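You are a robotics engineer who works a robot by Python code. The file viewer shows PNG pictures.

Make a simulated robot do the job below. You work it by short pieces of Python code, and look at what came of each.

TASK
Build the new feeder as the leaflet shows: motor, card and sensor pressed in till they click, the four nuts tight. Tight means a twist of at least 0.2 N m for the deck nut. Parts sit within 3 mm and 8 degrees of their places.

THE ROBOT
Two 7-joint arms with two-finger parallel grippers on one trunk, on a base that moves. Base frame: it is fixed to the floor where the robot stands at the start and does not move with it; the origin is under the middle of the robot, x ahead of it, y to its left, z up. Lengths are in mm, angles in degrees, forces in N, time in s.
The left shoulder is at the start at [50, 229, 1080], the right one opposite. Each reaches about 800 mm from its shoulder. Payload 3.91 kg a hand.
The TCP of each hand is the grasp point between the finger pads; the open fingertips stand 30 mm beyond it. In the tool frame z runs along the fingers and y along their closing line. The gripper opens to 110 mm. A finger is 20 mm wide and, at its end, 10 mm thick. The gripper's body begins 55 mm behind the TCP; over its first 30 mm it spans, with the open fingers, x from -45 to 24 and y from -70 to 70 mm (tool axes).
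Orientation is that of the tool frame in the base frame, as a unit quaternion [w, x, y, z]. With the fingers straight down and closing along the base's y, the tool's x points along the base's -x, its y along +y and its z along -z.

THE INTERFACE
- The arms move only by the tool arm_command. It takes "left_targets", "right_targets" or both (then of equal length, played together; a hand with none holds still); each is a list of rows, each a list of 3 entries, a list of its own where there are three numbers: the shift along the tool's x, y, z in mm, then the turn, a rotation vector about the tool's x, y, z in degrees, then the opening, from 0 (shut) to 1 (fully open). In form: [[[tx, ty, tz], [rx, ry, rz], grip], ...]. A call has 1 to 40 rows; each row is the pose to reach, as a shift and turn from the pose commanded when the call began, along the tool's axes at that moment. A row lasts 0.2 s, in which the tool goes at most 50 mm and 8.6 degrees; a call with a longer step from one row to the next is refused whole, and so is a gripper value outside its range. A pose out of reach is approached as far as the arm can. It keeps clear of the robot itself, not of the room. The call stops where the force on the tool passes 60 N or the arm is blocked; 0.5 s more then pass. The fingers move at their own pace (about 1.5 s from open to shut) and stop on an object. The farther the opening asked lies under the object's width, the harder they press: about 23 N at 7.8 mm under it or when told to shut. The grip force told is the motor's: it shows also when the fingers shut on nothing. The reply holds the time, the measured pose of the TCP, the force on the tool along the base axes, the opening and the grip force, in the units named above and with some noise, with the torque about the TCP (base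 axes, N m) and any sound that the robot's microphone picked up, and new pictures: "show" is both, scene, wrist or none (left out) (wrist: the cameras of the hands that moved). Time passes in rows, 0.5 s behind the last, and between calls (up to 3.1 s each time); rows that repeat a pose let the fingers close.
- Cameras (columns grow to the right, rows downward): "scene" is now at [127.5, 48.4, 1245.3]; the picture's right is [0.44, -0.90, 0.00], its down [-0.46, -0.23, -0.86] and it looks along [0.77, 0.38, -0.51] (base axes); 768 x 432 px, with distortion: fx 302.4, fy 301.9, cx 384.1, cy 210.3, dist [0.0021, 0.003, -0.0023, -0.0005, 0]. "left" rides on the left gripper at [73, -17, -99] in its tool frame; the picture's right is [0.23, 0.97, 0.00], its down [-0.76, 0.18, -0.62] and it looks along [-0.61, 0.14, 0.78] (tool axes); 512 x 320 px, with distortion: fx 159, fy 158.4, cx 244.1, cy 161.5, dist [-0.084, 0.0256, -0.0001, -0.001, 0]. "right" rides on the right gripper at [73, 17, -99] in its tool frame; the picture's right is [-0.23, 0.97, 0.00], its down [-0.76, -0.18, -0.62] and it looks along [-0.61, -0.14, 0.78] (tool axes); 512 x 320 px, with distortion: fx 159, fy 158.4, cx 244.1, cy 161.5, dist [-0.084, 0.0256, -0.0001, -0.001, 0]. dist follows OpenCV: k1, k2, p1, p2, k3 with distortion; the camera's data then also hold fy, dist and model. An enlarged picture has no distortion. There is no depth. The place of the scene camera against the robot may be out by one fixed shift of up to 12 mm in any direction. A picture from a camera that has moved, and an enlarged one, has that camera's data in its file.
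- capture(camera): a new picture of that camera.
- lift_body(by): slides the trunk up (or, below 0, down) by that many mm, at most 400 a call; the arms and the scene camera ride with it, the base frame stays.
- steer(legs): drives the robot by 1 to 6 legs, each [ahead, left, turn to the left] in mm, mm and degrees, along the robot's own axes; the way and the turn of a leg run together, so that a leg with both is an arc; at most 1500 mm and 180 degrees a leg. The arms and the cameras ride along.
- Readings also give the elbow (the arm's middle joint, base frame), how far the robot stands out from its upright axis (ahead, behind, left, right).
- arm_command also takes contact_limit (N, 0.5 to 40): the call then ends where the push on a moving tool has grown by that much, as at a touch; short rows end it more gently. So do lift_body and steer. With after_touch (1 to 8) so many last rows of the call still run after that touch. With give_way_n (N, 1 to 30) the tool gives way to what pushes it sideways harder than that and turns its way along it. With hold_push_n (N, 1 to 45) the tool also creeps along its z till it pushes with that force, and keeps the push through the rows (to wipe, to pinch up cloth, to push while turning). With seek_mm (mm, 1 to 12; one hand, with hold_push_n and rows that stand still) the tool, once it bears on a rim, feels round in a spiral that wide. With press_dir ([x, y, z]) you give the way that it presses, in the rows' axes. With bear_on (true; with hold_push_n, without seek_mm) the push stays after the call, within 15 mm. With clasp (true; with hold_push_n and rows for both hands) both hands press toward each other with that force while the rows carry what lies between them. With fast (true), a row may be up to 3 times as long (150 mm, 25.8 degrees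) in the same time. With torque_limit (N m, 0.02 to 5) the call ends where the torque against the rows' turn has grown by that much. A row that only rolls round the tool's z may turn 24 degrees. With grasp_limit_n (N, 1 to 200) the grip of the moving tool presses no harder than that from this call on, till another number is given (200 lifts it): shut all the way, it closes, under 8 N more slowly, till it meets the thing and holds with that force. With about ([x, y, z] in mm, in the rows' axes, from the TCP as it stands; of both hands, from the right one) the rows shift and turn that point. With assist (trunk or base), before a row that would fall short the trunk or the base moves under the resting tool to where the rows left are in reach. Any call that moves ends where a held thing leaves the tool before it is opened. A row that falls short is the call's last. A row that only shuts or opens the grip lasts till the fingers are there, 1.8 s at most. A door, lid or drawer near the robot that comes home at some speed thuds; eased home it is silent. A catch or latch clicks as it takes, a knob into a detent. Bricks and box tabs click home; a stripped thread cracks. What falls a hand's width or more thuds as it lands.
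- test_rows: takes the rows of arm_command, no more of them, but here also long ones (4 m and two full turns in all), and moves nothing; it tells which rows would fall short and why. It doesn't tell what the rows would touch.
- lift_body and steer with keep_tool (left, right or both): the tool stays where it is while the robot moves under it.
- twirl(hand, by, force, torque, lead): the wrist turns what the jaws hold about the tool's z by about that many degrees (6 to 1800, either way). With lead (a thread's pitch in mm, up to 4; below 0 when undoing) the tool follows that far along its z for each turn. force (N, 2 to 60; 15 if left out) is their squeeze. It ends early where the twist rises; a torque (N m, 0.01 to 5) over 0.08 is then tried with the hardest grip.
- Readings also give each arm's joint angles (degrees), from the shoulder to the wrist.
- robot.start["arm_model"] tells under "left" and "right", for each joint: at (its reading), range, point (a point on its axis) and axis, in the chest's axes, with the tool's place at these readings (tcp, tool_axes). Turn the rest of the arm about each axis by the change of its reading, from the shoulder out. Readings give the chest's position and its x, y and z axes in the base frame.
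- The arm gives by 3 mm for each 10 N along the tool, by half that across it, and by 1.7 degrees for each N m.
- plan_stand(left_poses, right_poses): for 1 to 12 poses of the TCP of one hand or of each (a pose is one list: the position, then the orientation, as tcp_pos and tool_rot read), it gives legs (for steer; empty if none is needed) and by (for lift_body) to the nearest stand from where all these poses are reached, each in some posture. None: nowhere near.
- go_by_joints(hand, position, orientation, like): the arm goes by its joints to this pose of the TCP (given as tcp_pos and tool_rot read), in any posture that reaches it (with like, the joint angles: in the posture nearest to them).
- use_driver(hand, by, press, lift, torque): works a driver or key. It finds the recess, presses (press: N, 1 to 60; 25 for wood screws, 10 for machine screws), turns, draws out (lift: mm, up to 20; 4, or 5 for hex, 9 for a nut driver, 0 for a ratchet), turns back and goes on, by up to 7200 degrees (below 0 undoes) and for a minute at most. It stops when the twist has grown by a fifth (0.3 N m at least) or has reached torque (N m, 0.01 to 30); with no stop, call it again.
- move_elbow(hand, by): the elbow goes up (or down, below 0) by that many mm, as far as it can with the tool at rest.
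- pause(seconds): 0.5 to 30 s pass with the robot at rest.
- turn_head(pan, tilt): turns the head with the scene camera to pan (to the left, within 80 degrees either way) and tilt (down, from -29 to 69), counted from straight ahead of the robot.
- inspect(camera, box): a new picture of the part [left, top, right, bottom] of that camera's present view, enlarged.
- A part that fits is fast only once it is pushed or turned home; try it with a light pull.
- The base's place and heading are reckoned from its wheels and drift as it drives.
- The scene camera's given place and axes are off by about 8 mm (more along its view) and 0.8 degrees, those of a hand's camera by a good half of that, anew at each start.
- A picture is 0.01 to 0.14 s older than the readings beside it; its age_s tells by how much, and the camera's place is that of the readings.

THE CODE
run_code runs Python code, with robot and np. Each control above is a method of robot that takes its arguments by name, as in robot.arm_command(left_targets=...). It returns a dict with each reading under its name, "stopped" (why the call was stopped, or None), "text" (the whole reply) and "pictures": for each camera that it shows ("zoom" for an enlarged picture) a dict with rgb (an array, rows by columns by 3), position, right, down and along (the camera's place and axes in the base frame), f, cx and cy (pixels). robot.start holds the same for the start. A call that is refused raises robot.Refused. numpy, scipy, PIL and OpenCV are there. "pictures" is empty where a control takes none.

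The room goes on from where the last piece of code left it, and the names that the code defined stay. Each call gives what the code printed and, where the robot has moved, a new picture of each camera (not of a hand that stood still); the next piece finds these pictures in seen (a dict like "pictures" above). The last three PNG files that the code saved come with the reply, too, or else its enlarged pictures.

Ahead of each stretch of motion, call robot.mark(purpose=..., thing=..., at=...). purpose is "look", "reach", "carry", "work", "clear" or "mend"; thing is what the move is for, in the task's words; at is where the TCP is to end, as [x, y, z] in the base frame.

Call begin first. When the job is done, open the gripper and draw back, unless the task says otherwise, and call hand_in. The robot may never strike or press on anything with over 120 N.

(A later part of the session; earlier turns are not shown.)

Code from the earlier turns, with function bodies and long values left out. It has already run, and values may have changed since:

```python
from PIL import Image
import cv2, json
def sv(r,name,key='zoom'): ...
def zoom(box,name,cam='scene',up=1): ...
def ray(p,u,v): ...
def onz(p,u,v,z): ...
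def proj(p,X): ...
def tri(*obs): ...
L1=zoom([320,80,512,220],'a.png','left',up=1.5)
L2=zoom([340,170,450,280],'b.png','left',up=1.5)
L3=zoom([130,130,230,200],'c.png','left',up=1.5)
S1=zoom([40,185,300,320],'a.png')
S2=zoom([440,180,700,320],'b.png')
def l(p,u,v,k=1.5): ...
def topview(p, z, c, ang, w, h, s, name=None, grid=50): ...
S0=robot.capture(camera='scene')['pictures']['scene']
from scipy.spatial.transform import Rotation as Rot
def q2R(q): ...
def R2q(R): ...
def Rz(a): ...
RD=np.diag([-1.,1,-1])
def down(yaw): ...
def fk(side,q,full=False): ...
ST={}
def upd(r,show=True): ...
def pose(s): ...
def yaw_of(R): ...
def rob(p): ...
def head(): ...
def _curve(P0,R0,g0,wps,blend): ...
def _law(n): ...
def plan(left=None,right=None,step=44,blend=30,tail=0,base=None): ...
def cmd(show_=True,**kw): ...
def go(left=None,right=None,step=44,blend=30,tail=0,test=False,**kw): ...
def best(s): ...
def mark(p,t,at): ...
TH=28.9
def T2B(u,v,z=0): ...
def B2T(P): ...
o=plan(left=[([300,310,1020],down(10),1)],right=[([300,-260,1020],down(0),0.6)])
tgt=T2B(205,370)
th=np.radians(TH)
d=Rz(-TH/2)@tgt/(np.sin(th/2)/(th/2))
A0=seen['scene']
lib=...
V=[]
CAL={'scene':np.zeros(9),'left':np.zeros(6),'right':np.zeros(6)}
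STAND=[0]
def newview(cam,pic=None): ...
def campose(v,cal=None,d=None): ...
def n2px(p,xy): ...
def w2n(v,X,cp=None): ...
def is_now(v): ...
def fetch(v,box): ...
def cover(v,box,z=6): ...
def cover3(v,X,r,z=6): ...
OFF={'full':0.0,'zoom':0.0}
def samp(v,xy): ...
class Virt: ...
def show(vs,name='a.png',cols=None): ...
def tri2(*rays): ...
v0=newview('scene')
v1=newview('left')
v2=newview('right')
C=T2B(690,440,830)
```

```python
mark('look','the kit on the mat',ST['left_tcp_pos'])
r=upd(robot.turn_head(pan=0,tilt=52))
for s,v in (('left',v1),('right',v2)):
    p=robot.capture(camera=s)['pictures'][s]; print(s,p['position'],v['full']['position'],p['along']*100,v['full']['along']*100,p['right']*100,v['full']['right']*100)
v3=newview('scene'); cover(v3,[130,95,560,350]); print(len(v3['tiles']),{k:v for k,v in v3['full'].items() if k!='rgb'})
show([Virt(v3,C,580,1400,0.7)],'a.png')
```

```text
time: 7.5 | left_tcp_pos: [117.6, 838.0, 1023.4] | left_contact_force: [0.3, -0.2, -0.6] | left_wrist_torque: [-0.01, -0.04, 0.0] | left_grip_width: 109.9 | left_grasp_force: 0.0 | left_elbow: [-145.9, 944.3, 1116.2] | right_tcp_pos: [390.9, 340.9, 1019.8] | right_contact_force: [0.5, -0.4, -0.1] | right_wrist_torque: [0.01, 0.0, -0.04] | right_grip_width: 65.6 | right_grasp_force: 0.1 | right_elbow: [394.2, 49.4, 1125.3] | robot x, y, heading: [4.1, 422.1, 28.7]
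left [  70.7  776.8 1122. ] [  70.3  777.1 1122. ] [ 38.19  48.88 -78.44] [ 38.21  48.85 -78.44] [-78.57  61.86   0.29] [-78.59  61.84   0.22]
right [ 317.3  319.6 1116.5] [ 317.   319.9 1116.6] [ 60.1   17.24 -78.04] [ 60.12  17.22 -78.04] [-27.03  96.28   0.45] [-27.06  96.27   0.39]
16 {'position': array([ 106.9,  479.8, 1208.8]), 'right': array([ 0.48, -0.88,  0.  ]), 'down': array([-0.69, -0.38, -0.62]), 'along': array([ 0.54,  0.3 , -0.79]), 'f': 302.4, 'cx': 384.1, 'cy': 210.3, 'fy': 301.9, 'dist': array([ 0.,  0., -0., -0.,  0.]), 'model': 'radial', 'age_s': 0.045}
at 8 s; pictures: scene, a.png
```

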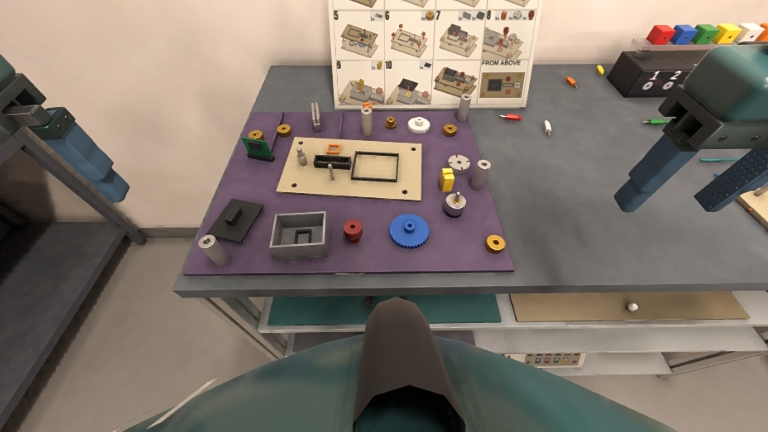

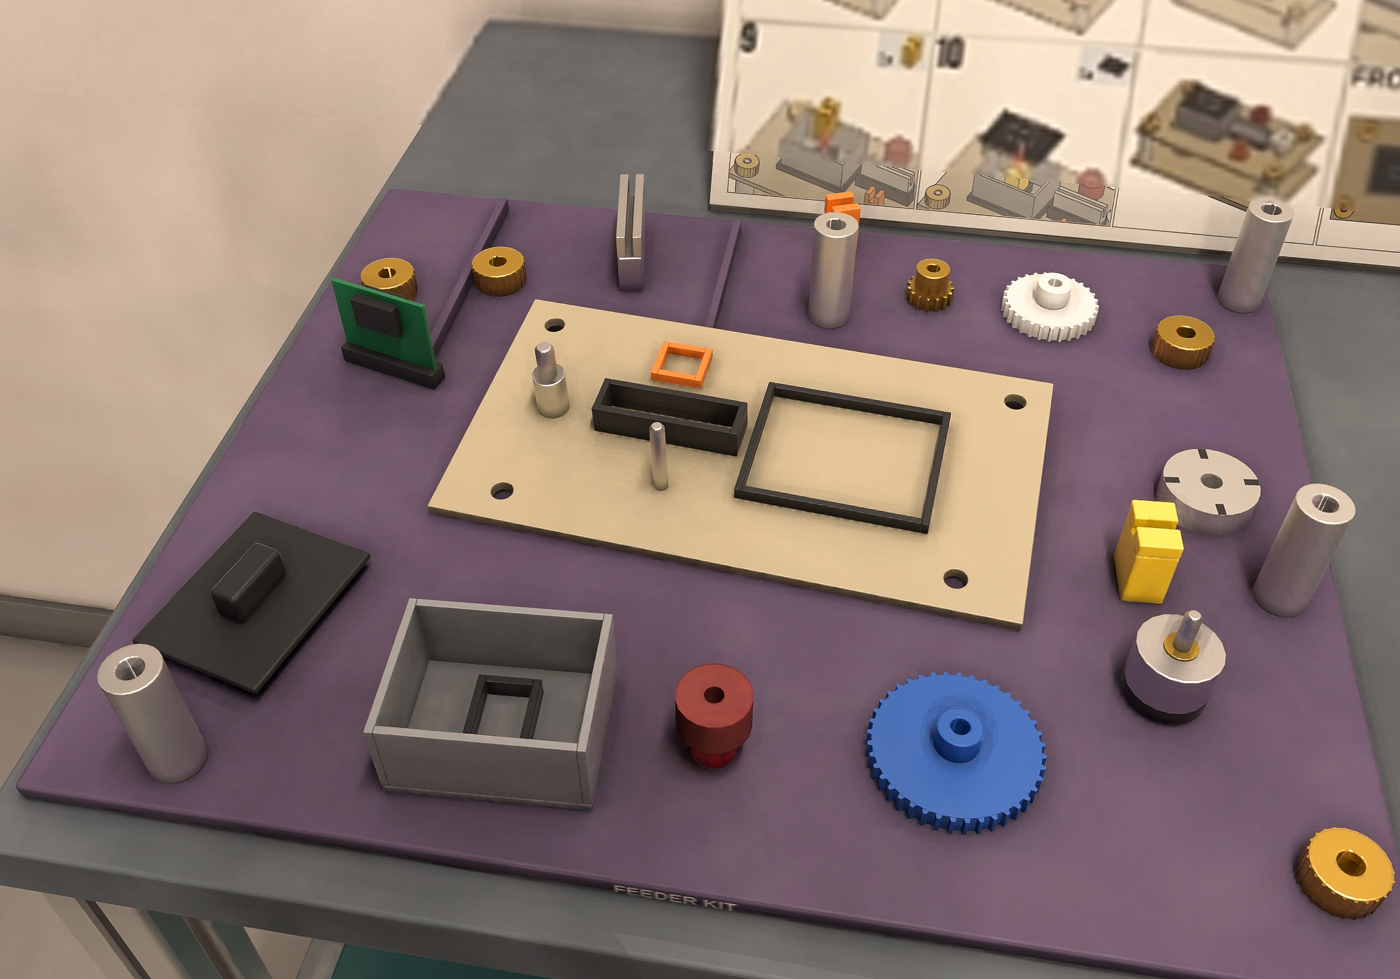

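```python
lib=r'''
from scipy.optimize import least_squares
from scipy.sparse import lil_matrix
# world = bench frame (u ahead, v left). PAR holds every unknown.
PAR={}; PRI={}
def setp(n,val,sig=None):
    PAR[n]=np.array(val,float).ravel().copy()
    PRI[n]=(PAR[n].copy(),np.broadcast_to(np.array(1e3 if sig is None else sig,float),PAR[n].shape).copy())
SC={}
def o2w(k,P=None):
    d=(P or PAR)['S%d'%k]; c=SC[k]; R=Rz(d[2]-TH)
    return R,Rz(-TH)@(c+[d[0],d[1],0])-R@c
def newstand():
    k=STAND[0]; c=np.array([*ST['robot x, y, heading'][:2],0.]); R,t=o2w(k)
    d=Rz(TH)@(R@c+t)-c; STAND[0]=k+1; SC[k+1]=c
    setp('S%d'%(k+1),[d[0],d[1],PAR['S%d'%k][2]],[15,15,1.5])
def newview(cam,pic=None):
    p=pic or robot.capture(camera=cam)['pictures'][cam]
    v=dict(id=len(V),cam=cam,full=p,tiles=[],stand=STAND[0],st=dict(ST)); V.append(v); prepview(v); return v
VSIG=[.12,.12,.12,.03,.03,.03]
def prepview(v):
    p=v['full'];R=np.array([p['right'],p['down'],p['along']]).T;U,_,W=np.linalg.svd(R);v['R0']=U@W
    v['H']=Rz(v['st']['robot x, y, heading'][2]); setp('V%d'%v['id'],np.zeros(6),VSIG)
def rv(a): return cv2.Rodrigues(np.radians(np.asarray(a,float)))[0]
def Rz(a):
    c,s=np.cos(np.radians(a)),np.sin(np.radians(a)); return np.array([[c,-s,0],[s,c,0],[0,0,1.]])
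def campose(v):
    c=PAR['C'+v['cam']]; d=PAR['V%d'%v['id']]; R=v['R0']
    o=v['full']['position']+R@(c[:3]+d[:3])
    if len(c)>6: o=o+v['H']@c[6:9]
    A,t=o2w(v['stand']); return A@o+t,A@R@rv(c[3:6]+d[3:])
def vkeys(v): return ['C'+v['cam'],'V%d'%v['id'],'S%d'%v['stand']]
def pose(s,st=None,k=None):
    st=st or ST; A,t=o2w(STAND[0] if k is None else k)
    return A@np.array(st[s+'_tcp_pos'],float)+t,A@q2R(st[s+'_tool_rot'])
def W2B(P):
    A,t=o2w(STAND[0]); return A.T@(np.array(P,float)-t)
def where():
    A,t=o2w(STAND[0]); x,y,h=ST['robot x, y, heading']; p=A@[x,y,0]+t
    return np.array([p[0],p[1],h-TH+PAR['S%d'%STAND[0]][2]])
def head(): return where()[2]
def mark(p,t,at): robot.mark(purpose=p,thing=t,at=[round(float(a),1) for a in W2B(at)])
OBS={}   # name -> (keys, fn)
def addpt(v,name,xy,sig=1.0):
    xy=np.array(xy)
    def f(): return (w2n(v,PAR[name])-xy)*1000/sig
    OBS[('pt',v['id'],name)]=(vkeys(v)+[name],f)
def solve(free=None,obs=None,it=8,c=2.5,verbose=True):
    O=[OBS[k] for k in (OBS if obs is None else obs)]
    keys=sorted({k for o in O for k in o[0]}) if free is None else list(free)
    O=[o for o in O if any(k in keys for k in o[0])]
    idx={};n=0
    for k in keys:
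        m=np.where(PRI[k][1]>0)[0]; idx[k]=(m,np.arange(n,n+len(m))); n+=len(m)
    for _ in range(it):
        H=np.zeros((n,n));g=np.zeros(n);rr=[]
        for ks,f in O:
            r=f(); 
            if len(r)==0: continue
            w=1/(1+(r/c)**2); J=[];I=[]
            for k in ks:
                if k in idx:
                    for j,i in zip(*idx[k]):
                        PAR[k][j]+=1e-3;J.append((f()-r)*1e3);PAR[k][j]-=1e-3;I.append(i)
            if not I: continue
            J=np.array(J);I=np.array(I);wt=getattr(f,'wt',1.0)
            H[np.ix_(I,I)]+=wt*(J*w)@J.T;g[I]+=wt*(J*w)@r;rr.append(r)
        for k in keys:
            m,i=idx[k];s=PRI[k][1][m];H[i,i]+=1/s**2;g[i]+=(PAR[k][m]-PRI[k][0][m])/s**2
        dx=-np.linalg.solve(H,g)
        for k in keys: PAR[k][idx[k][0]]+=dx[idx[k][1]]
        if np.abs(dx).max()<5e-3: break
    sd=np.sqrt(np.diag(np.linalg.inv(H))); SD.update({k:sd[idx[k][1]] for k in keys})
    rr=np.concatenate(rr)
    if verbose: print('solve n',n,'res',len(rr),'median',round(float(np.median(np.abs(rr))),2),'inl',round(float(np.mean(np.abs(rr)<c)),2))
SD={}
def pp(*ks):
    for k in ks: print(k,PAR[k],'+-',SD.get(k))
'''
open('lib3.py','w').write(lib)
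old=[Virt(v0,C,560,1400,0.62),Virt(v1,C,480,760,0.8),Virt(v2,C,480,760,0.8),Virt(v3,C,580,1400,0.7)]
pk=[dict(hBL=(519,264),hFL=(494,453),hBR=(1007,310),hFR=(973,503),cBL=(493,238),cFL=(419,478),cBR=(1043,287),cFR=(1045,545),red=(761,657),blue=(1003,661),mot=(1221,529),pin=(657,375),white=(1030,176),n3=(1164,220),sFL=(157,699),pBL=(431,587),pBR=(645,584),pFR=(647,727),pFL=(411,730),sB=(806,136),n1=(326,218),n2=(446,191)),
dict(hBR=(461,177),hFR=(536,258),cBR=(465,163),cFR=(579,259),red=(566,355),blue=(636,303),pin=(372,260),white=(408,124),n3=(475,121),sFL=(314,593),pBL=(376,428),pBR=(480,357),pFR=(567,420),pFL=(462,510)),
dict(hBL=(397,203),hFL=(292,263),hFR=(473,410),hBR=(619,338),cFL=(255,257),cFR=(488,454),red=(245,375),blue=(366,471),mot=(549,477),pin=(361,247),n1=(349,158),n2=(406,169),sB=(574,192),pBR=(242,317),pFR=(152,360),pBL=(170,271)),
dict(hBL=(554,325),hFL=(502,490),hBR=(1015,401),hFR=(955,578),cBL=(535,299),cFL=(429,506),cBR=(1053,383),cFR=(1022,624),red=(714,694),blue=(960,726),mot=(1193,616),pin=(657,426),white=(1055,282),n3=(1185,333),sFL=(130,669),pBL=(410,600),pBR=(613,615),pFR=(586,745),pFL=(365,726),sB=(836,224),n1=(387,273),n2=(498,261))]
exec(lib)
SC[1]=np.array([*ST['robot x, y, heading'][:2],0.]); setp('S1',[0,0,0],0)
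setp('Cscene',np.zeros(9),[5,5,8,.6,.6,.6,6,6,6]); setp('Cleft',np.zeros(6),[3,3,4,.35,.35,.35]); setp('Cright',np.zeros(6),[3,3,4,.35,.35,.35])
for v in V: prepview(v)
for n in pk[0]:
    X,e=tri2(*[o.ray(*p[n]) for o,p in zip(old,pk) if n in p]); setp('P'+n,X)
    for o,p in zip(old,pk):
        if n in p: addpt(o.v,'P'+n,o.n(*p[n]),1.0 if o.v['cam']=='scene' else 1.6)
solve(it=20,c=30);solve(it=20)
pp('Cscene','Cleft','Cright','V0','V3',*['P'+n for n in pk[0]])
```

```text
solve n 111 res 148 median 0.44 inl 1.0
solve n 111 res 148 median 0.3 inl 0.97
Cscene [ 0.62  0.98 -2.35 -0.06  0.23  0.26  6.6  -0.78 -1.35] +- [2.73 2.66 2.46 0.19 0.17 0.14 2.73 3.53 3.9 ]
Cleft [ 1.19 -1.15  1.1  -0.09  0.06 -0.01] +- [2.73 2.3  2.95 0.24 0.26 0.19]
Cright [-0.83  0.54 -2.72 -0.18 -0.09 -0.05] +- [2.83 2.26 2.86 0.25 0.26 0.14]
V0 [ 0.01  0.    0.   -0.    0.    0.  ] +- [0.12 0.12 0.12 0.03 0.03 0.03]
V3 [-0.01 -0.   -0.   -0.   -0.   -0.  ] +- [0.12 0.12 0.12 0.03 0.03 0.03]
PhBL [776.63 519.26 840.72] +- [4.63 2.91 4.47]
PhFL [676.39 515.6  833.45] +- [3.73 2.76 4.31]
PhBR [758.9  310.3  840.32] +- [4.35 2.67 4.34]
PhFR [660.56 330.77 833.48] +- [3.56 2.54 4.19]
PcBL [790.37 532.16 843.25] +- [7.69 3.5  6.72]
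PcFL [664.3  543.25 831.28] +- [3.68 2.84 4.35]
PcBR [772.71 293.94 840.92] +- [4.51 2.74 4.42]
PcFR [644.1  305.12 831.38] +- [3.47 2.56 4.21]
Pred [573.26 409.07 860.01] +- [2.93 2.47 3.81]
Pblue [584.7  327.69 845.7 ] +- [3.05 2.5  3.98]
Pmot [624.66 255.26 870.46] +- [3.34 2.62 3.97]
Ppin [686.72 451.36 870.04] +- [3.65 2.55 3.92]
Pwhite [845.19 292.45 842.62] +- [5.21 2.85 4.58]
Pn3 [823.76 233.52 837.17] +- [5.1  3.   4.67]
PsFL [536.64 590.71 880.72] +- [2.78 2.82 3.92]
PpBL [592.19 520.33 863.18] +- [3.07 2.63 3.91]
PpBR [597.58 448.91 862.96] +- [3.06 2.5  3.83]
PpFR [541.87 446.01 865.76] +- [2.76 2.5  3.74]
PpFL [539.15 517.02 863.31] +- [2.78 2.6  3.87]
PsB [823.33 396.77 877.95] +- [4.92 2.69 4.19]
Pn1 [805.38 611.26 838.04] +- [5.13 3.46 4.73]
Pn2 [823.55 559.96 839.19] +- [5.21 3.2  4.66]
at 8 s; pictures: none, as the robot has not moved
```

```python
pts=dict(card=(750,594,845),motor=(625,255,848),pinion=(848,352,838),white=(845,292,835),blue=(585,328,838),wheel=(730,236,835),yellow=(682,263,845),red=(573,409,845),rail=(855,505,842),sensor=(880,400,842),lid=(610,595,835),nut=(565,205,835))
show([Virt(v3,p,100 if n in('lid','blue') else 80,380) for n,p in pts.items()],'a.png',4)
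```

```text
at 8 s; pictures: a.png
```

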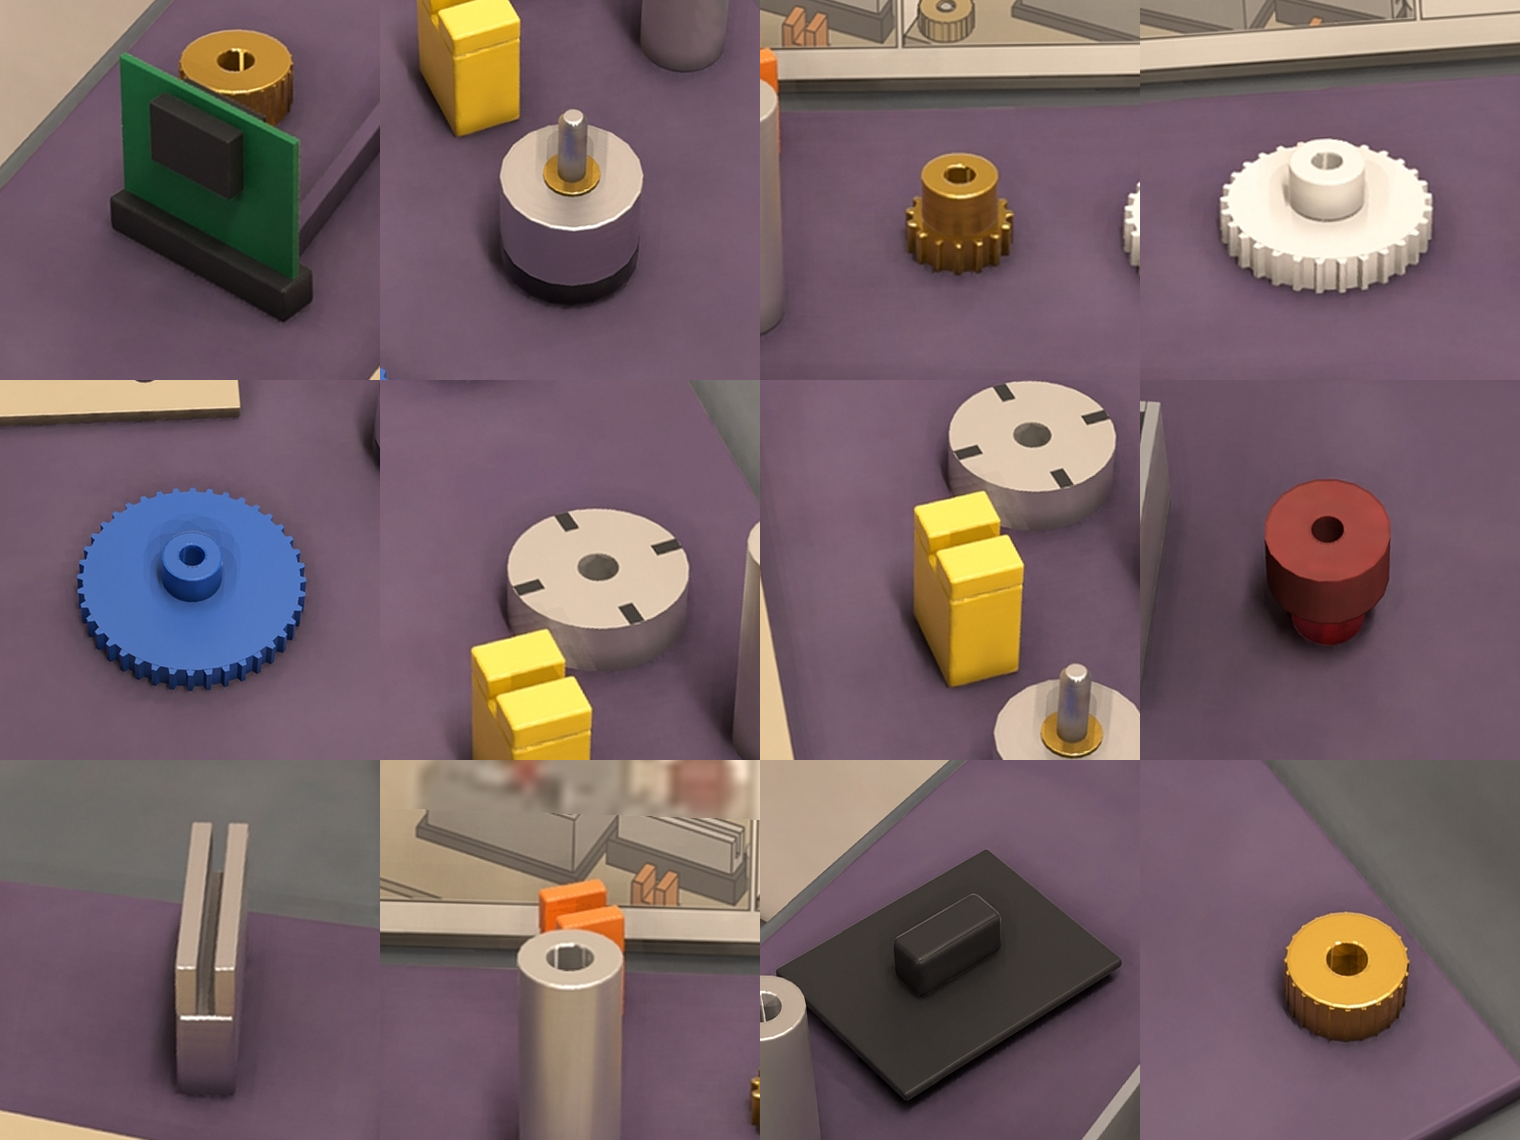

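```python
lib=r'''
from scipy.ndimage import gaussian_filter1d
SHP={}; OBJ={}
def shape(n,types,fn,val,sig=1.5): SHP[n]=(types,fn); setp('D'+n,val,sig)
def solids(n): return np.array(SHP[n][1](*PAR['D'+n]),float)
def obj(n,sh,p,sig=(20,20,5,0,0,20),key=None):
    key=key or 'O%s_%d'%(n,len(PAR)); setp(key,p,sig); OBJ[n]=dict(sh=sh,key=key,on=None)
def attach(n,on,p,sig,sh=None):
    key='O%s_%d'%(n,len(PAR)); setp(key,p,sig); OBJ[n]=dict(sh=sh or OBJ[n]['sh'],key=key,on=on)
def p2T(p): return np.array(p[:3]),rv([p[3],p[4],0])@Rz(p[5])
def T2p(t,R):
    z=R[:,2];ax=np.cross([0,0,1],z);s=np.linalg.norm(ax);a=ax/s*np.degrees(np.arctan2(s,z[2])) if s>1e-9 else np.zeros(3)
    M=rv(a).T@R; return np.r_[t,a[:2],np.degrees(np.arctan2(M[1,0],M[0,0]))]
MNT={}
def toolof(hv):
    # tool pose from a hand view's given camera pose; axes turned so that z is up when the fingers point down
    t,M=MNT[hv['cam']]; d=PAR['V%d'%hv['id']]; R=hv['R0']; o=hv['full']['position']+R@d[:3]; R=R@rv(d[3:])@M.T
    A,b=o2w(hv['stand']); return A@(o-R@t)+b,A@R@RD.T
def oT(o,v=None):
    t,R=p2T(PAR[o['key']])
    if o['on'] is None: return t,R
    if isinstance(o['on'],str): P,Q=toolof((v or NOW['scene'])['grp'][o['on']])
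    else: P,Q=oT(o['on'],v)
    return P+Q@t,Q@R
def okeys(o,v):
    if o['on'] is None: return [o['key']]
    if isinstance(o['on'],str):
        h=v['grp'][o['on']]; return [o['key'],'V%d'%h['id'],'S%d'%h['stand']]
    return [o['key']]+okeys(o['on'],v)
def at(n,loc=(0,0,0),v=None):
    t,R=oT(OBJ[n],v); return t+R@np.array(loc,float)
NOW={}
def snap():
    g={c:newview(c) for c in('scene','left','right')}
    for v in g.values(): v['grp']=g
    NOW.update(g); return g['scene'],g['left'],g['right']
def inside(types,S,X,m):
    a=np.zeros(X.shape[:-1],bool);h=a.copy()
    for t,(cx,cy,z0,z1,sx,sy) in zip(types,S):
        t=t.lower(); k=m if t in'cb' else -m
        zz=(X[...,2]>z0+k)&(X[...,2]<z1-k)
        q=(np.hypot(X[...,0]-cx,X[...,1]-cy)<sx-k) if t in'ch' else (np.abs(X[...,0]-cx)<sx/2-k)&(np.abs(X[...,1]-cy)<sy/2-k)
        if t in'cb': a|=zz&q
        else: h|=zz&q
    return a&~h
def handsolids(w):
    S=[(10.5,0,54,150,72,150)]
    for s in(1,-1): S+=[(0,s*(w/2+5.5),-30.5,56,21.5,12),(0,s*(w/2+10),-3,56,25,21)]
    return 'bbbbb',np.array(S,float)
def visible(v,X,me):
    o,_=campose(v); d=o-X; D=np.linalg.norm(d,axis=1,keepdims=True); d/=D
    ts=np.r_[np.arange(.8,20,.5),np.arange(20,110,1.),np.arange(110,330,4.)]
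    Q=X[:,None]+d[:,None]*np.minimum(ts[None,:],D-12)[...,None]; ok=np.ones(len(X),bool)
    for n,ob in OBJ.items():
        t,R=oT(ob,v); S=solids(ob['sh']); rad=np.max(np.hypot(np.abs(S[:,0])+S[:,4],np.abs(S[:,1])+S[:,5])+np.abs(S[:,3]))
        k=np.linalg.norm(np.cross(t-X,d),axis=1)<rad
        if not k.any(): continue
        L=(Q[k]-t)@R; hit=inside(SHP[ob['sh']][0],S,L,.12 if n==me else .3).any(1)
        if n!=me: hit|=inside(SHP[ob['sh']][0],S,L[:,8:],-.6).any(1)
        ok[np.where(k)[0][hit]]=False
    for s in('left','right'):
        P,R=toolof(v['grp'][s]); ok&=~inside(*handsolids(v['st'][s+'_grip_width']),(Q-P)@R,-.3).any(1)
    return ok
def template(v,o,ds=1.5):
    types=SHP[o['sh']][0]; S=solids(o['sh']); t,R=oT(o,v); cam=R.T@(campose(v)[0]-t); T=[]
    for i,(ty,(cx,cy,z0,z1,sx,sy)) in enumerate(zip(types,S)):
        if ty.isupper(): continue
        if ty in'ch':
            n=int(np.clip(2*np.pi*sx/ds,20,60))
            for a in np.arange(n)*2*np.pi/n:
                for h in(0,1): T.append((i,np.cos(a),np.sin(a),h,-np.sin(a),np.cos(a),0))
            if ty=='c' and z1-z0>3:
                b=np.arctan2(cam[1]-cy,cam[0]-cx); e=np.arccos(min(1,sx/np.hypot(cam[1]-cy,cam[0]-cx))); n=int(np.clip((z1-z0)/ds,2,20))
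                for a in(b+e,b-e):
                    for h in np.linspace(.15,.85,n): T.append((i,np.cos(a),np.sin(a),h,0,0,1))
        else:
            for s in(-.5,.5):
                for h in(0,1):
                    if sx>3:
                        for a in np.linspace(-.5+1.2/sx,.5-1.2/sx,int(np.clip(sx/ds,2,24))): T.append((i,a,s,h,1,0,0))
                    if sy>3:
                        for a in np.linspace(-.5+1.2/sy,.5-1.2/sy,int(np.clip(sy/ds,2,24))): T.append((i,s,a,h,0,1,0))
                if ty=='b' and z1-z0>5:
                    for s2 in(-.5,.5):
                        for h in np.linspace(.2,.8,int(np.clip((z1-z0)/ds,2,14))): T.append((i,s,s2,h,0,0,1))
    return np.array(T)
def tpts(o,T,v):
    S=solids(o['sh'])[T[:,0].astype(int)]; t,R=oT(o,v)
    return np.stack([S[:,0]+T[:,1]*S[:,4],S[:,1]+T[:,2]*S[:,5],S[:,2]+T[:,3]*(S[:,3]-S[:,2])],1)@R.T+t,R
def visT(v,n,only=None):
    o=OBJ[n]; T=template(v,o)
    if only is not None: T=T[np.isin(T[:,0],only)]
    X,R=tpts(o,T,v); cp=campose(v); uv=n2px(v['full'],w2n(v,X)); H,W=v['full']['rgb'].shape[:2]
    k=(((X-cp[0])@cp[1])[:,2]>20)&(uv[:,0]>3)&(uv[:,0]<W-4)&(uv[:,1]>3)&(uv[:,1]<H-4)&(np.linalg.norm(w2n(v,X),axis=1)<2.2)
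    T,X=T[k],X[k]
    if len(T): k=visible(v,X,n); T,X=T[k],X[k]
    return T,X,R
def covered(v,xy,fmin):
    k=np.zeros(len(xy),bool)
    for t in v['tiles']:
        if t['f']<fmin: continue
        uv=n2px(t,xy);H,W=t['rgb'].shape[:2]; k|=(uv[:,0]>6)&(uv[:,0]<W-7)&(uv[:,1]>6)&(uv[:,1]<H-7)
    return k
def need(v,X,z=None,pad=3):
    if not is_now(v) or len(X)==0: return
    z=z or(6 if v['cam']=='scene' else 4)
    xy=w2n(v,X); k=~covered(v,xy,v['full']['f']*z*.55)
    if k.sum()>2:
        uv=n2px(v['full'],xy[k]); cover(v,[*(uv.min(0)-pad),*(uv.max(0)+pad)],z)
EDG={}
def measure(v,n,w=1.0,search=0,only=None,thr=5,add=True,shift=None):
    o=OBJ[n]; T,X,R=visT(v,n,only); key=('e',v['id'],o['key'])
    if len(T)<6: OBS.pop(key,None); return None
    need(v,X)
    cp=campose(v); xy=w2n(v,X); tg=w2n(v,X+T[:,4:7]@R.T*.1)-xy; tg/=np.linalg.norm(tg,axis=1,keepdims=True); nr=tg@[[0,1],[-1,0]]
    Z=((X-cp[0])@cp[1])[:,2]; 
    # mm at the object per unit of the picture plane, across the edge
    rr=np.concatenate([xy,np.ones((len(xy),1))],1); rn=np.linalg.norm(rr,axis=1); k=Z*np.sqrt(1-((xy*nr).sum(1)/rn)**2)
    fz=max([t['f'] for t in v['tiles']]+[v['full']['f']]); res=np.median(k)/fz
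    sh=np.zeros(2) if shift is None else np.array(shift); km=np.median(k)
    def prof(sh,w,st):
        s=np.arange(-w-4*res-st,w+4*res+st*1.01,st)
        Q=(xy+sh)[:,None,None]+nr[:,None,None]*(s[None,:,None,None]/k[:,None,None,None])+tg[:,None,None]*(np.array([-.4,0,.4])[None,None,:,None]/km)
        I=np.clip(samp(v,Q).mean(2),0,255); I=16*np.sqrt(I+6)
        return s,np.linalg.norm(gaussian_filter1d(I,max(.8*res/st,1),axis=1,order=1,mode='nearest'),axis=2)*res/st*2.5
    if search:
        st=max(res*.8,.2); g=np.arange(-search,search+st/2,st)/km; bestv=(-1,None)
        # gradient picture round the object
        lo=xy.min(0)+sh-(search+3)/km; hi=xy.max(0)+sh+(search+3)/km; d=st/km
        gx,gy=np.meshgrid(np.arange(lo[0],hi[0],d),np.arange(lo[1],hi[1],d)); I=16*np.sqrt(np.clip(samp(v,np.stack([gx,gy],-1)),0,255)+6)
        I=cv2.GaussianBlur(I,(0,0),1.3); Gx=cv2.Sobel(I,cv2.CV_32F,1,0)/8;Gy=cv2.Sobel(I,cv2.CV_32F,0,1)/8
        ij=np.round((xy+sh-lo)/d).astype(int); m=int(search/st); Sc=np.zeros((2*m+1,2*m+1))
        for (i,j),q in zip(ij,nr):
            a=np.linalg.norm(Gx[j-m:j+m+1,i-m:i+m+1]*q[0]+Gy[j-m:j+m+1,i-m:i+m+1]*q[1],axis=2)
            b=np.linalg.norm(Gx[j-m:j+m+1,i-m:i+m+1]*q[1]-Gy[j-m:j+m+1,i-m:i+m+1]*q[0],axis=2)
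            if a.shape==Sc.shape: Sc+=np.sqrt(np.clip(a-b,0,14))
        j,i=np.unravel_index(Sc.argmax(),Sc.shape); sh=sh+np.array([i-m,j-m])*d
    st=max(res/3,.04); s,G=prof(sh,w,st); Wt=np.exp(-.5*(s/(w*.7))**2)
    pk=np.zeros_like(G,bool); pk[:,1:-1]=(G[:,1:-1]>=G[:,:-2])&(G[:,1:-1]>G[:,2:]); pk&=(np.abs(s)<=w)&(G>thr)
    Sg=np.where(pk,np.sqrt(G)*Wt,0); j=Sg.argmax(1); ok=Sg.max(1)>0; j=np.clip(j,1,len(s)-2); i=np.arange(len(j))
    a,b,c=G[i,j-1],G[i,j],G[i,j+1]; off=s[j]+st*np.clip(.5*(a-c)/np.minimum(a-2*b+c,-1e-9),-1,1)
    E=xy+sh+nr*(off/k)[:,None]; T,E,nr,k=T[ok],E[ok],nr[ok],k[ok]
    if len(T)<6: OBS.pop(key,None); return None
    sig=max(.09,res*.45)
    def f(): return ((w2n(v,tpts(o,T,v)[0])-E)*nr).sum(1)*k/sig
    f.wt=min(1,8/np.sqrt(len(T))/4); f.sig=sig; f.frac=ok.mean(); f.sh=sh*km
    EDG[key]=E
    if add: OBS[key]=(list(dict.fromkeys(vkeys(v)+okeys(o,v)+['D'+o['sh']])),f)
    return key
def rep(keys):
    for k in keys:
        if k is None or k not in OBS: continue
        f=OBS[k][1]; r=f()*f.sig; print('  v%d %s %s n%d found%.2f med%.2f in%.2f'%(k[1],V[k[1]]['cam'],k[2],len(r),f.frac,np.median(np.abs(r)),np.mean(np.abs(r)<2.5*f.sig)))
def fit(names,views,free=None,ws=(1.5,.9,.6),search=0,only=None,shp=False,extra=(),verbose=True):
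    if isinstance(names,str): names=[names]
    fr=list(free) if free is not None else [OBJ[n]['key'] for n in names]+(['D'+OBJ[n]['sh'] for n in names] if shp else [])
    fr=list(dict.fromkeys(fr+list(extra)))
    for i,w in enumerate(ws):
        ks=[measure(v,n,w,search if i==0 else 0,only) for n in names for v in views]
        if i==0: solve(fr,c=25,it=3,verbose=False)
        solve(fr,c=max(2,w*4) if i<len(ws)-1 else 2,it=6,verbose=False)
    if verbose: rep(ks)
def crop(v,n,size=80,px=380,names=None,g=1,loc=None,asp=1,dots=True,draw=True):
    S=solids(OBJ[n]['sh']); c=at(n,(0,0,S[:,3].max()/2) if loc is None else loc,v)
    q=Virt(v,c,size,px,asp,up=(np.array([0,0,1.])+.05*Rz(head())[:,0]))
    if g!=1: q.gamma(g)
    for m in (names or [n]) if draw else []:
        T,X,R=visT(v,m)
        if len(T)==0: continue
        for x,t in zip(X,T[:,4:7]@R.T): q.line([x-t*.35,x+t*.35])
    return q
'''
open('lib4.py','w').write(lib); exec(lib)
for s in('left','right'):
    p=robot.start['pictures'][s]; R=q2R(robot.start[s+'_tool_rot']); M=R.T@np.array([p['right'],p['down'],p['along']]).T;U,_,W=np.linalg.svd(M)
    MNT[s]=(R.T@(p['position']-np.array(robot.start[s+'_tcp_pos'])),U@W)
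g={'scene':v0,'left':v1,'right':v2}
for v in V: v['grp']=g
NOW.update(g)
ZM=827.5
q={n:Virt(v3,p,100 if n in('lid','blue') else 80,380) for n,p in pts.items()}
def bp(n,uv,z): return q[n].onz(*uv,z)
def hgt(qq,bot,top,z=ZM):
    B=qq.onz(*bot,z); X,e=tri2(qq.ray(*top),(B,np.array([0,0,1.]))); return B,X[2]-z,e
print('card base',[bp('card',u,ZM) for u in[(112,229),(285,321),(311,302)]],hgt(q['card'],(112,229),(111,203)))
print('card top',tri2(old[0].ray(279,238),old[1].ray(54,299),old[2].ray(297,141),q['card'].ray(120,57)),tri2(old[0].ray(385,260),old[1].ray(146,285),old[2].ray(319,154),q['card'].ray(294,143)))
print('chip',[q['card'].onz(*u,862) for u in[(150,103),(232,144),(243,137)]])
print('yellow',[bp('yellow',(u-760,w-380),ZM) for u,w in[(916,622),(949,686),(1018,668)]],hgt(q['yellow'],(189,306),(186,206)))
print('rail',[bp('rail',(u,w-760),ZM) for u,w in[(177,1092),(234,1093)]],hgt(q['rail'],(177,332),(176,208)),[bp('rail',(u,w-760),ZM+30) for u,w in[(193,823),(248,824)]])
print('lid',[bp('lid',(u-760,w-760),ZM+7) for u,w in[(777,971),(907,1094),(1121,960),(987,850)]],[bp('lid',(u-760,w-760),ZM+19) for u,w in[(893,940),(919,961),(1001,916),(976,893)]])
```

```text
card base [array([750.49, 613.77, 827.5 ]), array([738.87, 566.45, 827.5 ]), array([746.81, 564.25, 827.5 ])] (array([750.49, 613.77, 827.5 ]), np.float64(7.114960797694721), [0.03, 0.03])
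card top (array([754.81, 611.31, 870.87]), [0.74, 2.09, 1.71, 0.84]) (array([740.96, 565.61, 873.5 ]), [0.83, 2.46, 3.45, 0.98])
chip [array([753.4 , 604.74, 862.  ]), array([747.9 , 582.78, 862.  ]), array([751.04, 581.82, 862.  ])]
yellow [array([685.47, 269.41, 827.5 ]), array([665.58, 267.59, 827.5 ]), array([666.78, 252.04, 827.5 ])] (array([665.58, 267.59, 827.5 ]), np.float64(29.817724637549304), [0.5, 0.5])
rail [array([824.74, 500.26, 827.5 ]), array([827.09, 488.8 , 827.5 ])] (array([824.74, 500.26, 827.5 ]), np.float64(30.795279497832666), [0.13, 0.13]) [array([880.14, 510.52, 857.5 ]), array([882.42, 498.93, 857.5 ])]
lid [array([577.88, 627.5 , 834.5 ]), array([564.98, 574.01, 834.5 ]), array([633.55, 556.77, 834.5 ]), array([646.95, 610.32, 834.5 ])] [array([595.68, 602.04, 846.5 ]), array([593.7 , 592.03, 846.5 ]), array([618.82, 584.66, 846.5 ]), array([621.88, 595.04, 846.5 ])]
at 8 s; pictures: none, as the robot has not moved
```

```python
cs=[PAR['Pc'+k] for k in('FL','FR','BL','BR')]; c0=np.mean(cs,0); ex=cs[0]+cs[2]-cs[1]-cs[3]; ex/=np.linalg.norm(ex); ey=cs[0]+cs[1]-cs[2]-cs[3]; ey-=ex*(ex@ey); ey/=np.linalg.norm(ey); Rd=np.array([ex,ey,np.cross(ex,ey)]).T
def onp(qq,uv,h,c0=c0,Rd=Rd):
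    o,d=qq.ray(*uv); o=Rd.T@(o-c0); d=Rd.T@d; return (o+d*(h-o[2])/d[2])[:2]
print(T2p(c0,Rd),[Rd.T@(PAR['Ph'+k]-c0) for k in('FL','FR','BL','BR')],Rd.T@(PAR['Ppin']-c0))
for n,h,us in [('hf',5,[(769,383),(951,413),(928,526),(735,490)]),('rf',13,[(605,380),(748,404),(735,433),(592,408)]),('sf',4,[(662,341),(713,347),(703,381),(652,373)]),('wp',0,[(552,406),(660,484)])]:
    print(n,[onp(old[3],u,h) for u in us])
B=c0+Rd@[*onp(old[3],(552,406),0),0]
print([Rd.T@(tri2(old[3].ray(*u),(B,Rd[:,2]))[0]-c0) for u in[(549,372),(544,346)]])
print('wheel',bp('wheel',(598-380,567-380),ZM+12),'pinion',bp('pinion',(960-760,175),ZM+16),'nut',bp('nut',(1346-1140,959-760),ZM+11))
print('spacers',old[3].onz(1326,503,ZM+52),old[3].onz(1272,210,ZM+52),'sensor',[bp('sensor',(u-380,w-760),ZM+26) for u,w in[(540,891),(603,881),(624,911),(559,921)]])
```

```text
[717.87 418.62 836.71  -0.11  -4.82  85.44] [array([93.37, 49.17,  0.43]), array([-92.12,  50.23,   1.42]), array([105.  , -50.72,  -0.74]), array([-104.7 ,  -49.65,   -0.07])] [30.33 30.74 35.9 ]
hf [array([ -0.58, -31.46]), array([-79.15, -31.81]), array([-78.47,  30.59]), array([-0.51, 30.4 ])]
rf [array([66.31, -9.51]), array([ 3.66, -9.83]), array([5.07, 7.32]), array([66.71,  7.43])]
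sf [array([ 52.06, -47.06]), array([ 28.83, -48.54]), array([ 27.83, -27.03]), array([ 50.85, -26.64])]
wp [array([88.95, -1.11]), array([31.21, 30.45])]
[array([88.45, -1.35, 20.6 ]), array([88.58, -1.29, 35.8 ])]
wheel [724.43 231.7  839.5 ] pinion [845.64 349.98 843.5 ] nut [559.08 204.94 838.5 ]
spacers [677.1  207.62 879.5 ] [864.83 202.66 879.5 ] sensor [array([884.73, 406.54, 853.5 ]), array([889.34, 393.54, 853.5 ]), array([877.95, 388.61, 853.5 ]), array([873.43, 401.86, 853.5 ])]
at 8 s; pictures: none, as the robot has not moved
```

```python
def deckS(L,W,t,x1,y1,x2,y2,x3,y3,x4,y4,rh,hx,hy,hl,hw,hh,wall,rx,ry,rl,rw,rhh,sx,sy,sl,sw,sh,wx,wy,wr,wh,wr2,wh2,px,py,pr,ph):
    # origin: middle of the top face
    return [(0,0,-t,0,L,W)]+[(x,y,-t,0,rh,rh) for x,y in((x1,y1),(x2,y2),(x3,y3),(x4,y4))]+[
     (hx,hy,0,hh,hl,hw),(hx,hy,0,hh,hl-2*wall,hw-2*wall),(rx,ry,0,rhh,rl,rw),(rx,ry,0,rhh,rl-2*wall,rw-2*wall),(sx,sy,0,sh,sl,sw),(sx,sy,0,sh,sl-2*wall,sw-2*wall),
     (wx,wy,0,wh,wr,wr),(wx,wy,wh,wh2,wr2,wr2),(px,py,0,ph,pr,pr)]
shape('deck','bhhhhbrbrbrccc',deckS,[239,127,3,93,50,-92.5,50,-105,-50,105,-50,4.7,-39.6,-.6,78.3,62.1,5,3,35.4,-1,62.2,17,13,39.9,-37.3,23.1,21,4,88.7,-1.2,7,20,4,35,31,30.5,3,35.5])
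obj('deck','deck',T2p(c0,Rd),[20,20,20,5,5,20])
shape('motor','cccc',lambda r,h,rb,hb,rs,hs,rc:[(0,0,hb,h,r,r),(0,0,0,hb,rb,rb),(0,0,h,hs,rs,rs),(0,0,h,h+.6,rc,rc)],[15,25,14.5,6,3,43,6])
obj('motor','motor',[624.7,255.3,ZM,0,0,0],[20,20,3,0,0,0])
shape('card','bbb',lambda L,W,h,l,t,H,cl,cw,z0,z1:[(0,0,0,h,L,W),(0,0,h,H,l,t),(0,0,z0,z1,cl,cw)],[49,8.3,7,46,1.6,44,22.5,8.5,25,38],[2,1,1.5,2,.3,3,2,1.5,3,3])
obj('card','card',[748.7,589,ZM,0,0,76.2],[20,20,3,3,3,20])
shape('spacer','ch',lambda r,h,ri:[(0,0,0,h,r,r),(0,0,0,h,ri,ri)],[10.5,52,4.6],[1.5,3,1])
for n,p in dict(sFL=PAR['PsFL'][:2],sB=PAR['PsB'][:2],sR=(677.1,207.6),sBR=(864.8,202.7)).items(): obj(n,'spacer',[*p,ZM,0,0,0],[20,20,3,0,0,0])
shape('nut','ch',lambda r,h,ri:[(0,0,0,h,r,r),(0,0,0,h,ri,ri)],[13,11,4.5])
for n,p in dict(n1=PAR['Pn1'][:2],n2=PAR['Pn2'][:2],n3=PAR['Pn3'][:2],n4=(559.1,204.9)).items(): obj(n,'nut',[*p,ZM,0,0,0],[20,20,3,0,0,0])
gearS=lambda R,t,r,h,ri:[(0,0,0,t,R,R),(0,0,t,h,r,r),(0,0,0,h,ri,ri)]
shape('pinion','Cch',gearS,[11,8,8,17,3.5]); shape('white','Cch',gearS,[22,8,8,17,3.5]); shape('blue','Cch',gearS,[30,8,8,18,3.5])
for n,p in dict(pinion=(845.6,350),white=PAR['Pwhite'][:2],blue=PAR['Pblue'][:2]).items(): obj(n,n,[*p,ZM,0,0,0],[20,20,3,0,0,0])
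shape('wheel','ch',lambda r,h,ri:[(0,0,0,h,r,r),(0,0,0,h,ri,ri)],[19,12,4.4]); obj('wheel','wheel',[724.4,231.7,ZM,0,0,0],[20,20,3,0,0,0])
shape('red','cch',lambda r,h0,h,rb,ri:[(0,0,h0,h,r,r),(0,0,0,h0,rb,rb),(0,0,0,h,ri,ri)],[13,15,32,8,3.4],[1.5,3,3,1.5,1]); obj('red','red',[*PAR['Pred'][:2],ZM,0,0,0],[20,20,3,0,0,0])
# blocks with a groove: two top blocks on a body
shape('yellow','bbb',lambda L,W,h0,h,g:[(0,0,0,h0,L,W)]+[(s*(L+g)/4,0,h0,h,(L-g)/2,W) for s in(1,-1)],[21,15.5,25,30,5],[2,1.5,3,3,1.5]); obj('yellow','yellow',[676.3,260.7,ZM,0,0,5],[20,20,3,0,0,20])
shape('sensor','bbb',lambda L,W,h0,h,g:[(0,0,0,h0,L,W)]+[(s*(L+g)/4,0,h0,h,(L-g)/2,W) for s in(1,-1)],[16.3,14,17,26,6],[1.5,1.5,3,4,1.5]); obj('sensor','sensor',[881.4,397.6,ZM,0,0,21],[20,20,3,0,0,20])
shape('rail','bbb',lambda L,W,h0,h,g:[(0,0,0,h0,L,W)]+[(0,s*(W+g)/4,h0,h,L,(W-g)/2) for s in(1,-1)],[56,11.7,20,30.5,4]); obj('rail','rail',[853.6,499.6,ZM,0,0,10.5],[20,20,3,0,0,20])
shape('lid','bb',lambda L,W,z0,z1,l,w,h:[(0,0,z0,z1,L,W),(0,0,z1,h,l,w)],[71,55,4,7,27,10.5,19],2); obj('lid','lid',[606,592.5,ZM,0,0,-14],[20,20,.5,0,0,20])
hc=np.mean([PAR['Pp'+k] for k in('FL','FR','BL','BR')],0)
shape('hopper','brbr',lambda L,W,h,t,f,l,w,hh,t2:[(0,0,0,h,L,W),(0,0,f,h,L-2*t,W-2*t),(0,0,f,hh,l,w),(0,0,f,hh,l-2*t2,w-2*t2)],[71.5,54.5,36,3,3,22,28,9,3],2); obj('hopper','hopper',[*hc[:2],ZM,0,0,93],[20,20,3,0,0,20])
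names=list(OBJ)
show([crop(v3,n,100 if n in('lid','blue','hopper') else 70,300) for n in names if n!='deck'],'a.png',5)
show([crop(v3,'deck',270,1400,asp=.55)],'b.png')
```

```text
at 8 s; pictures: a.png, b.png
```

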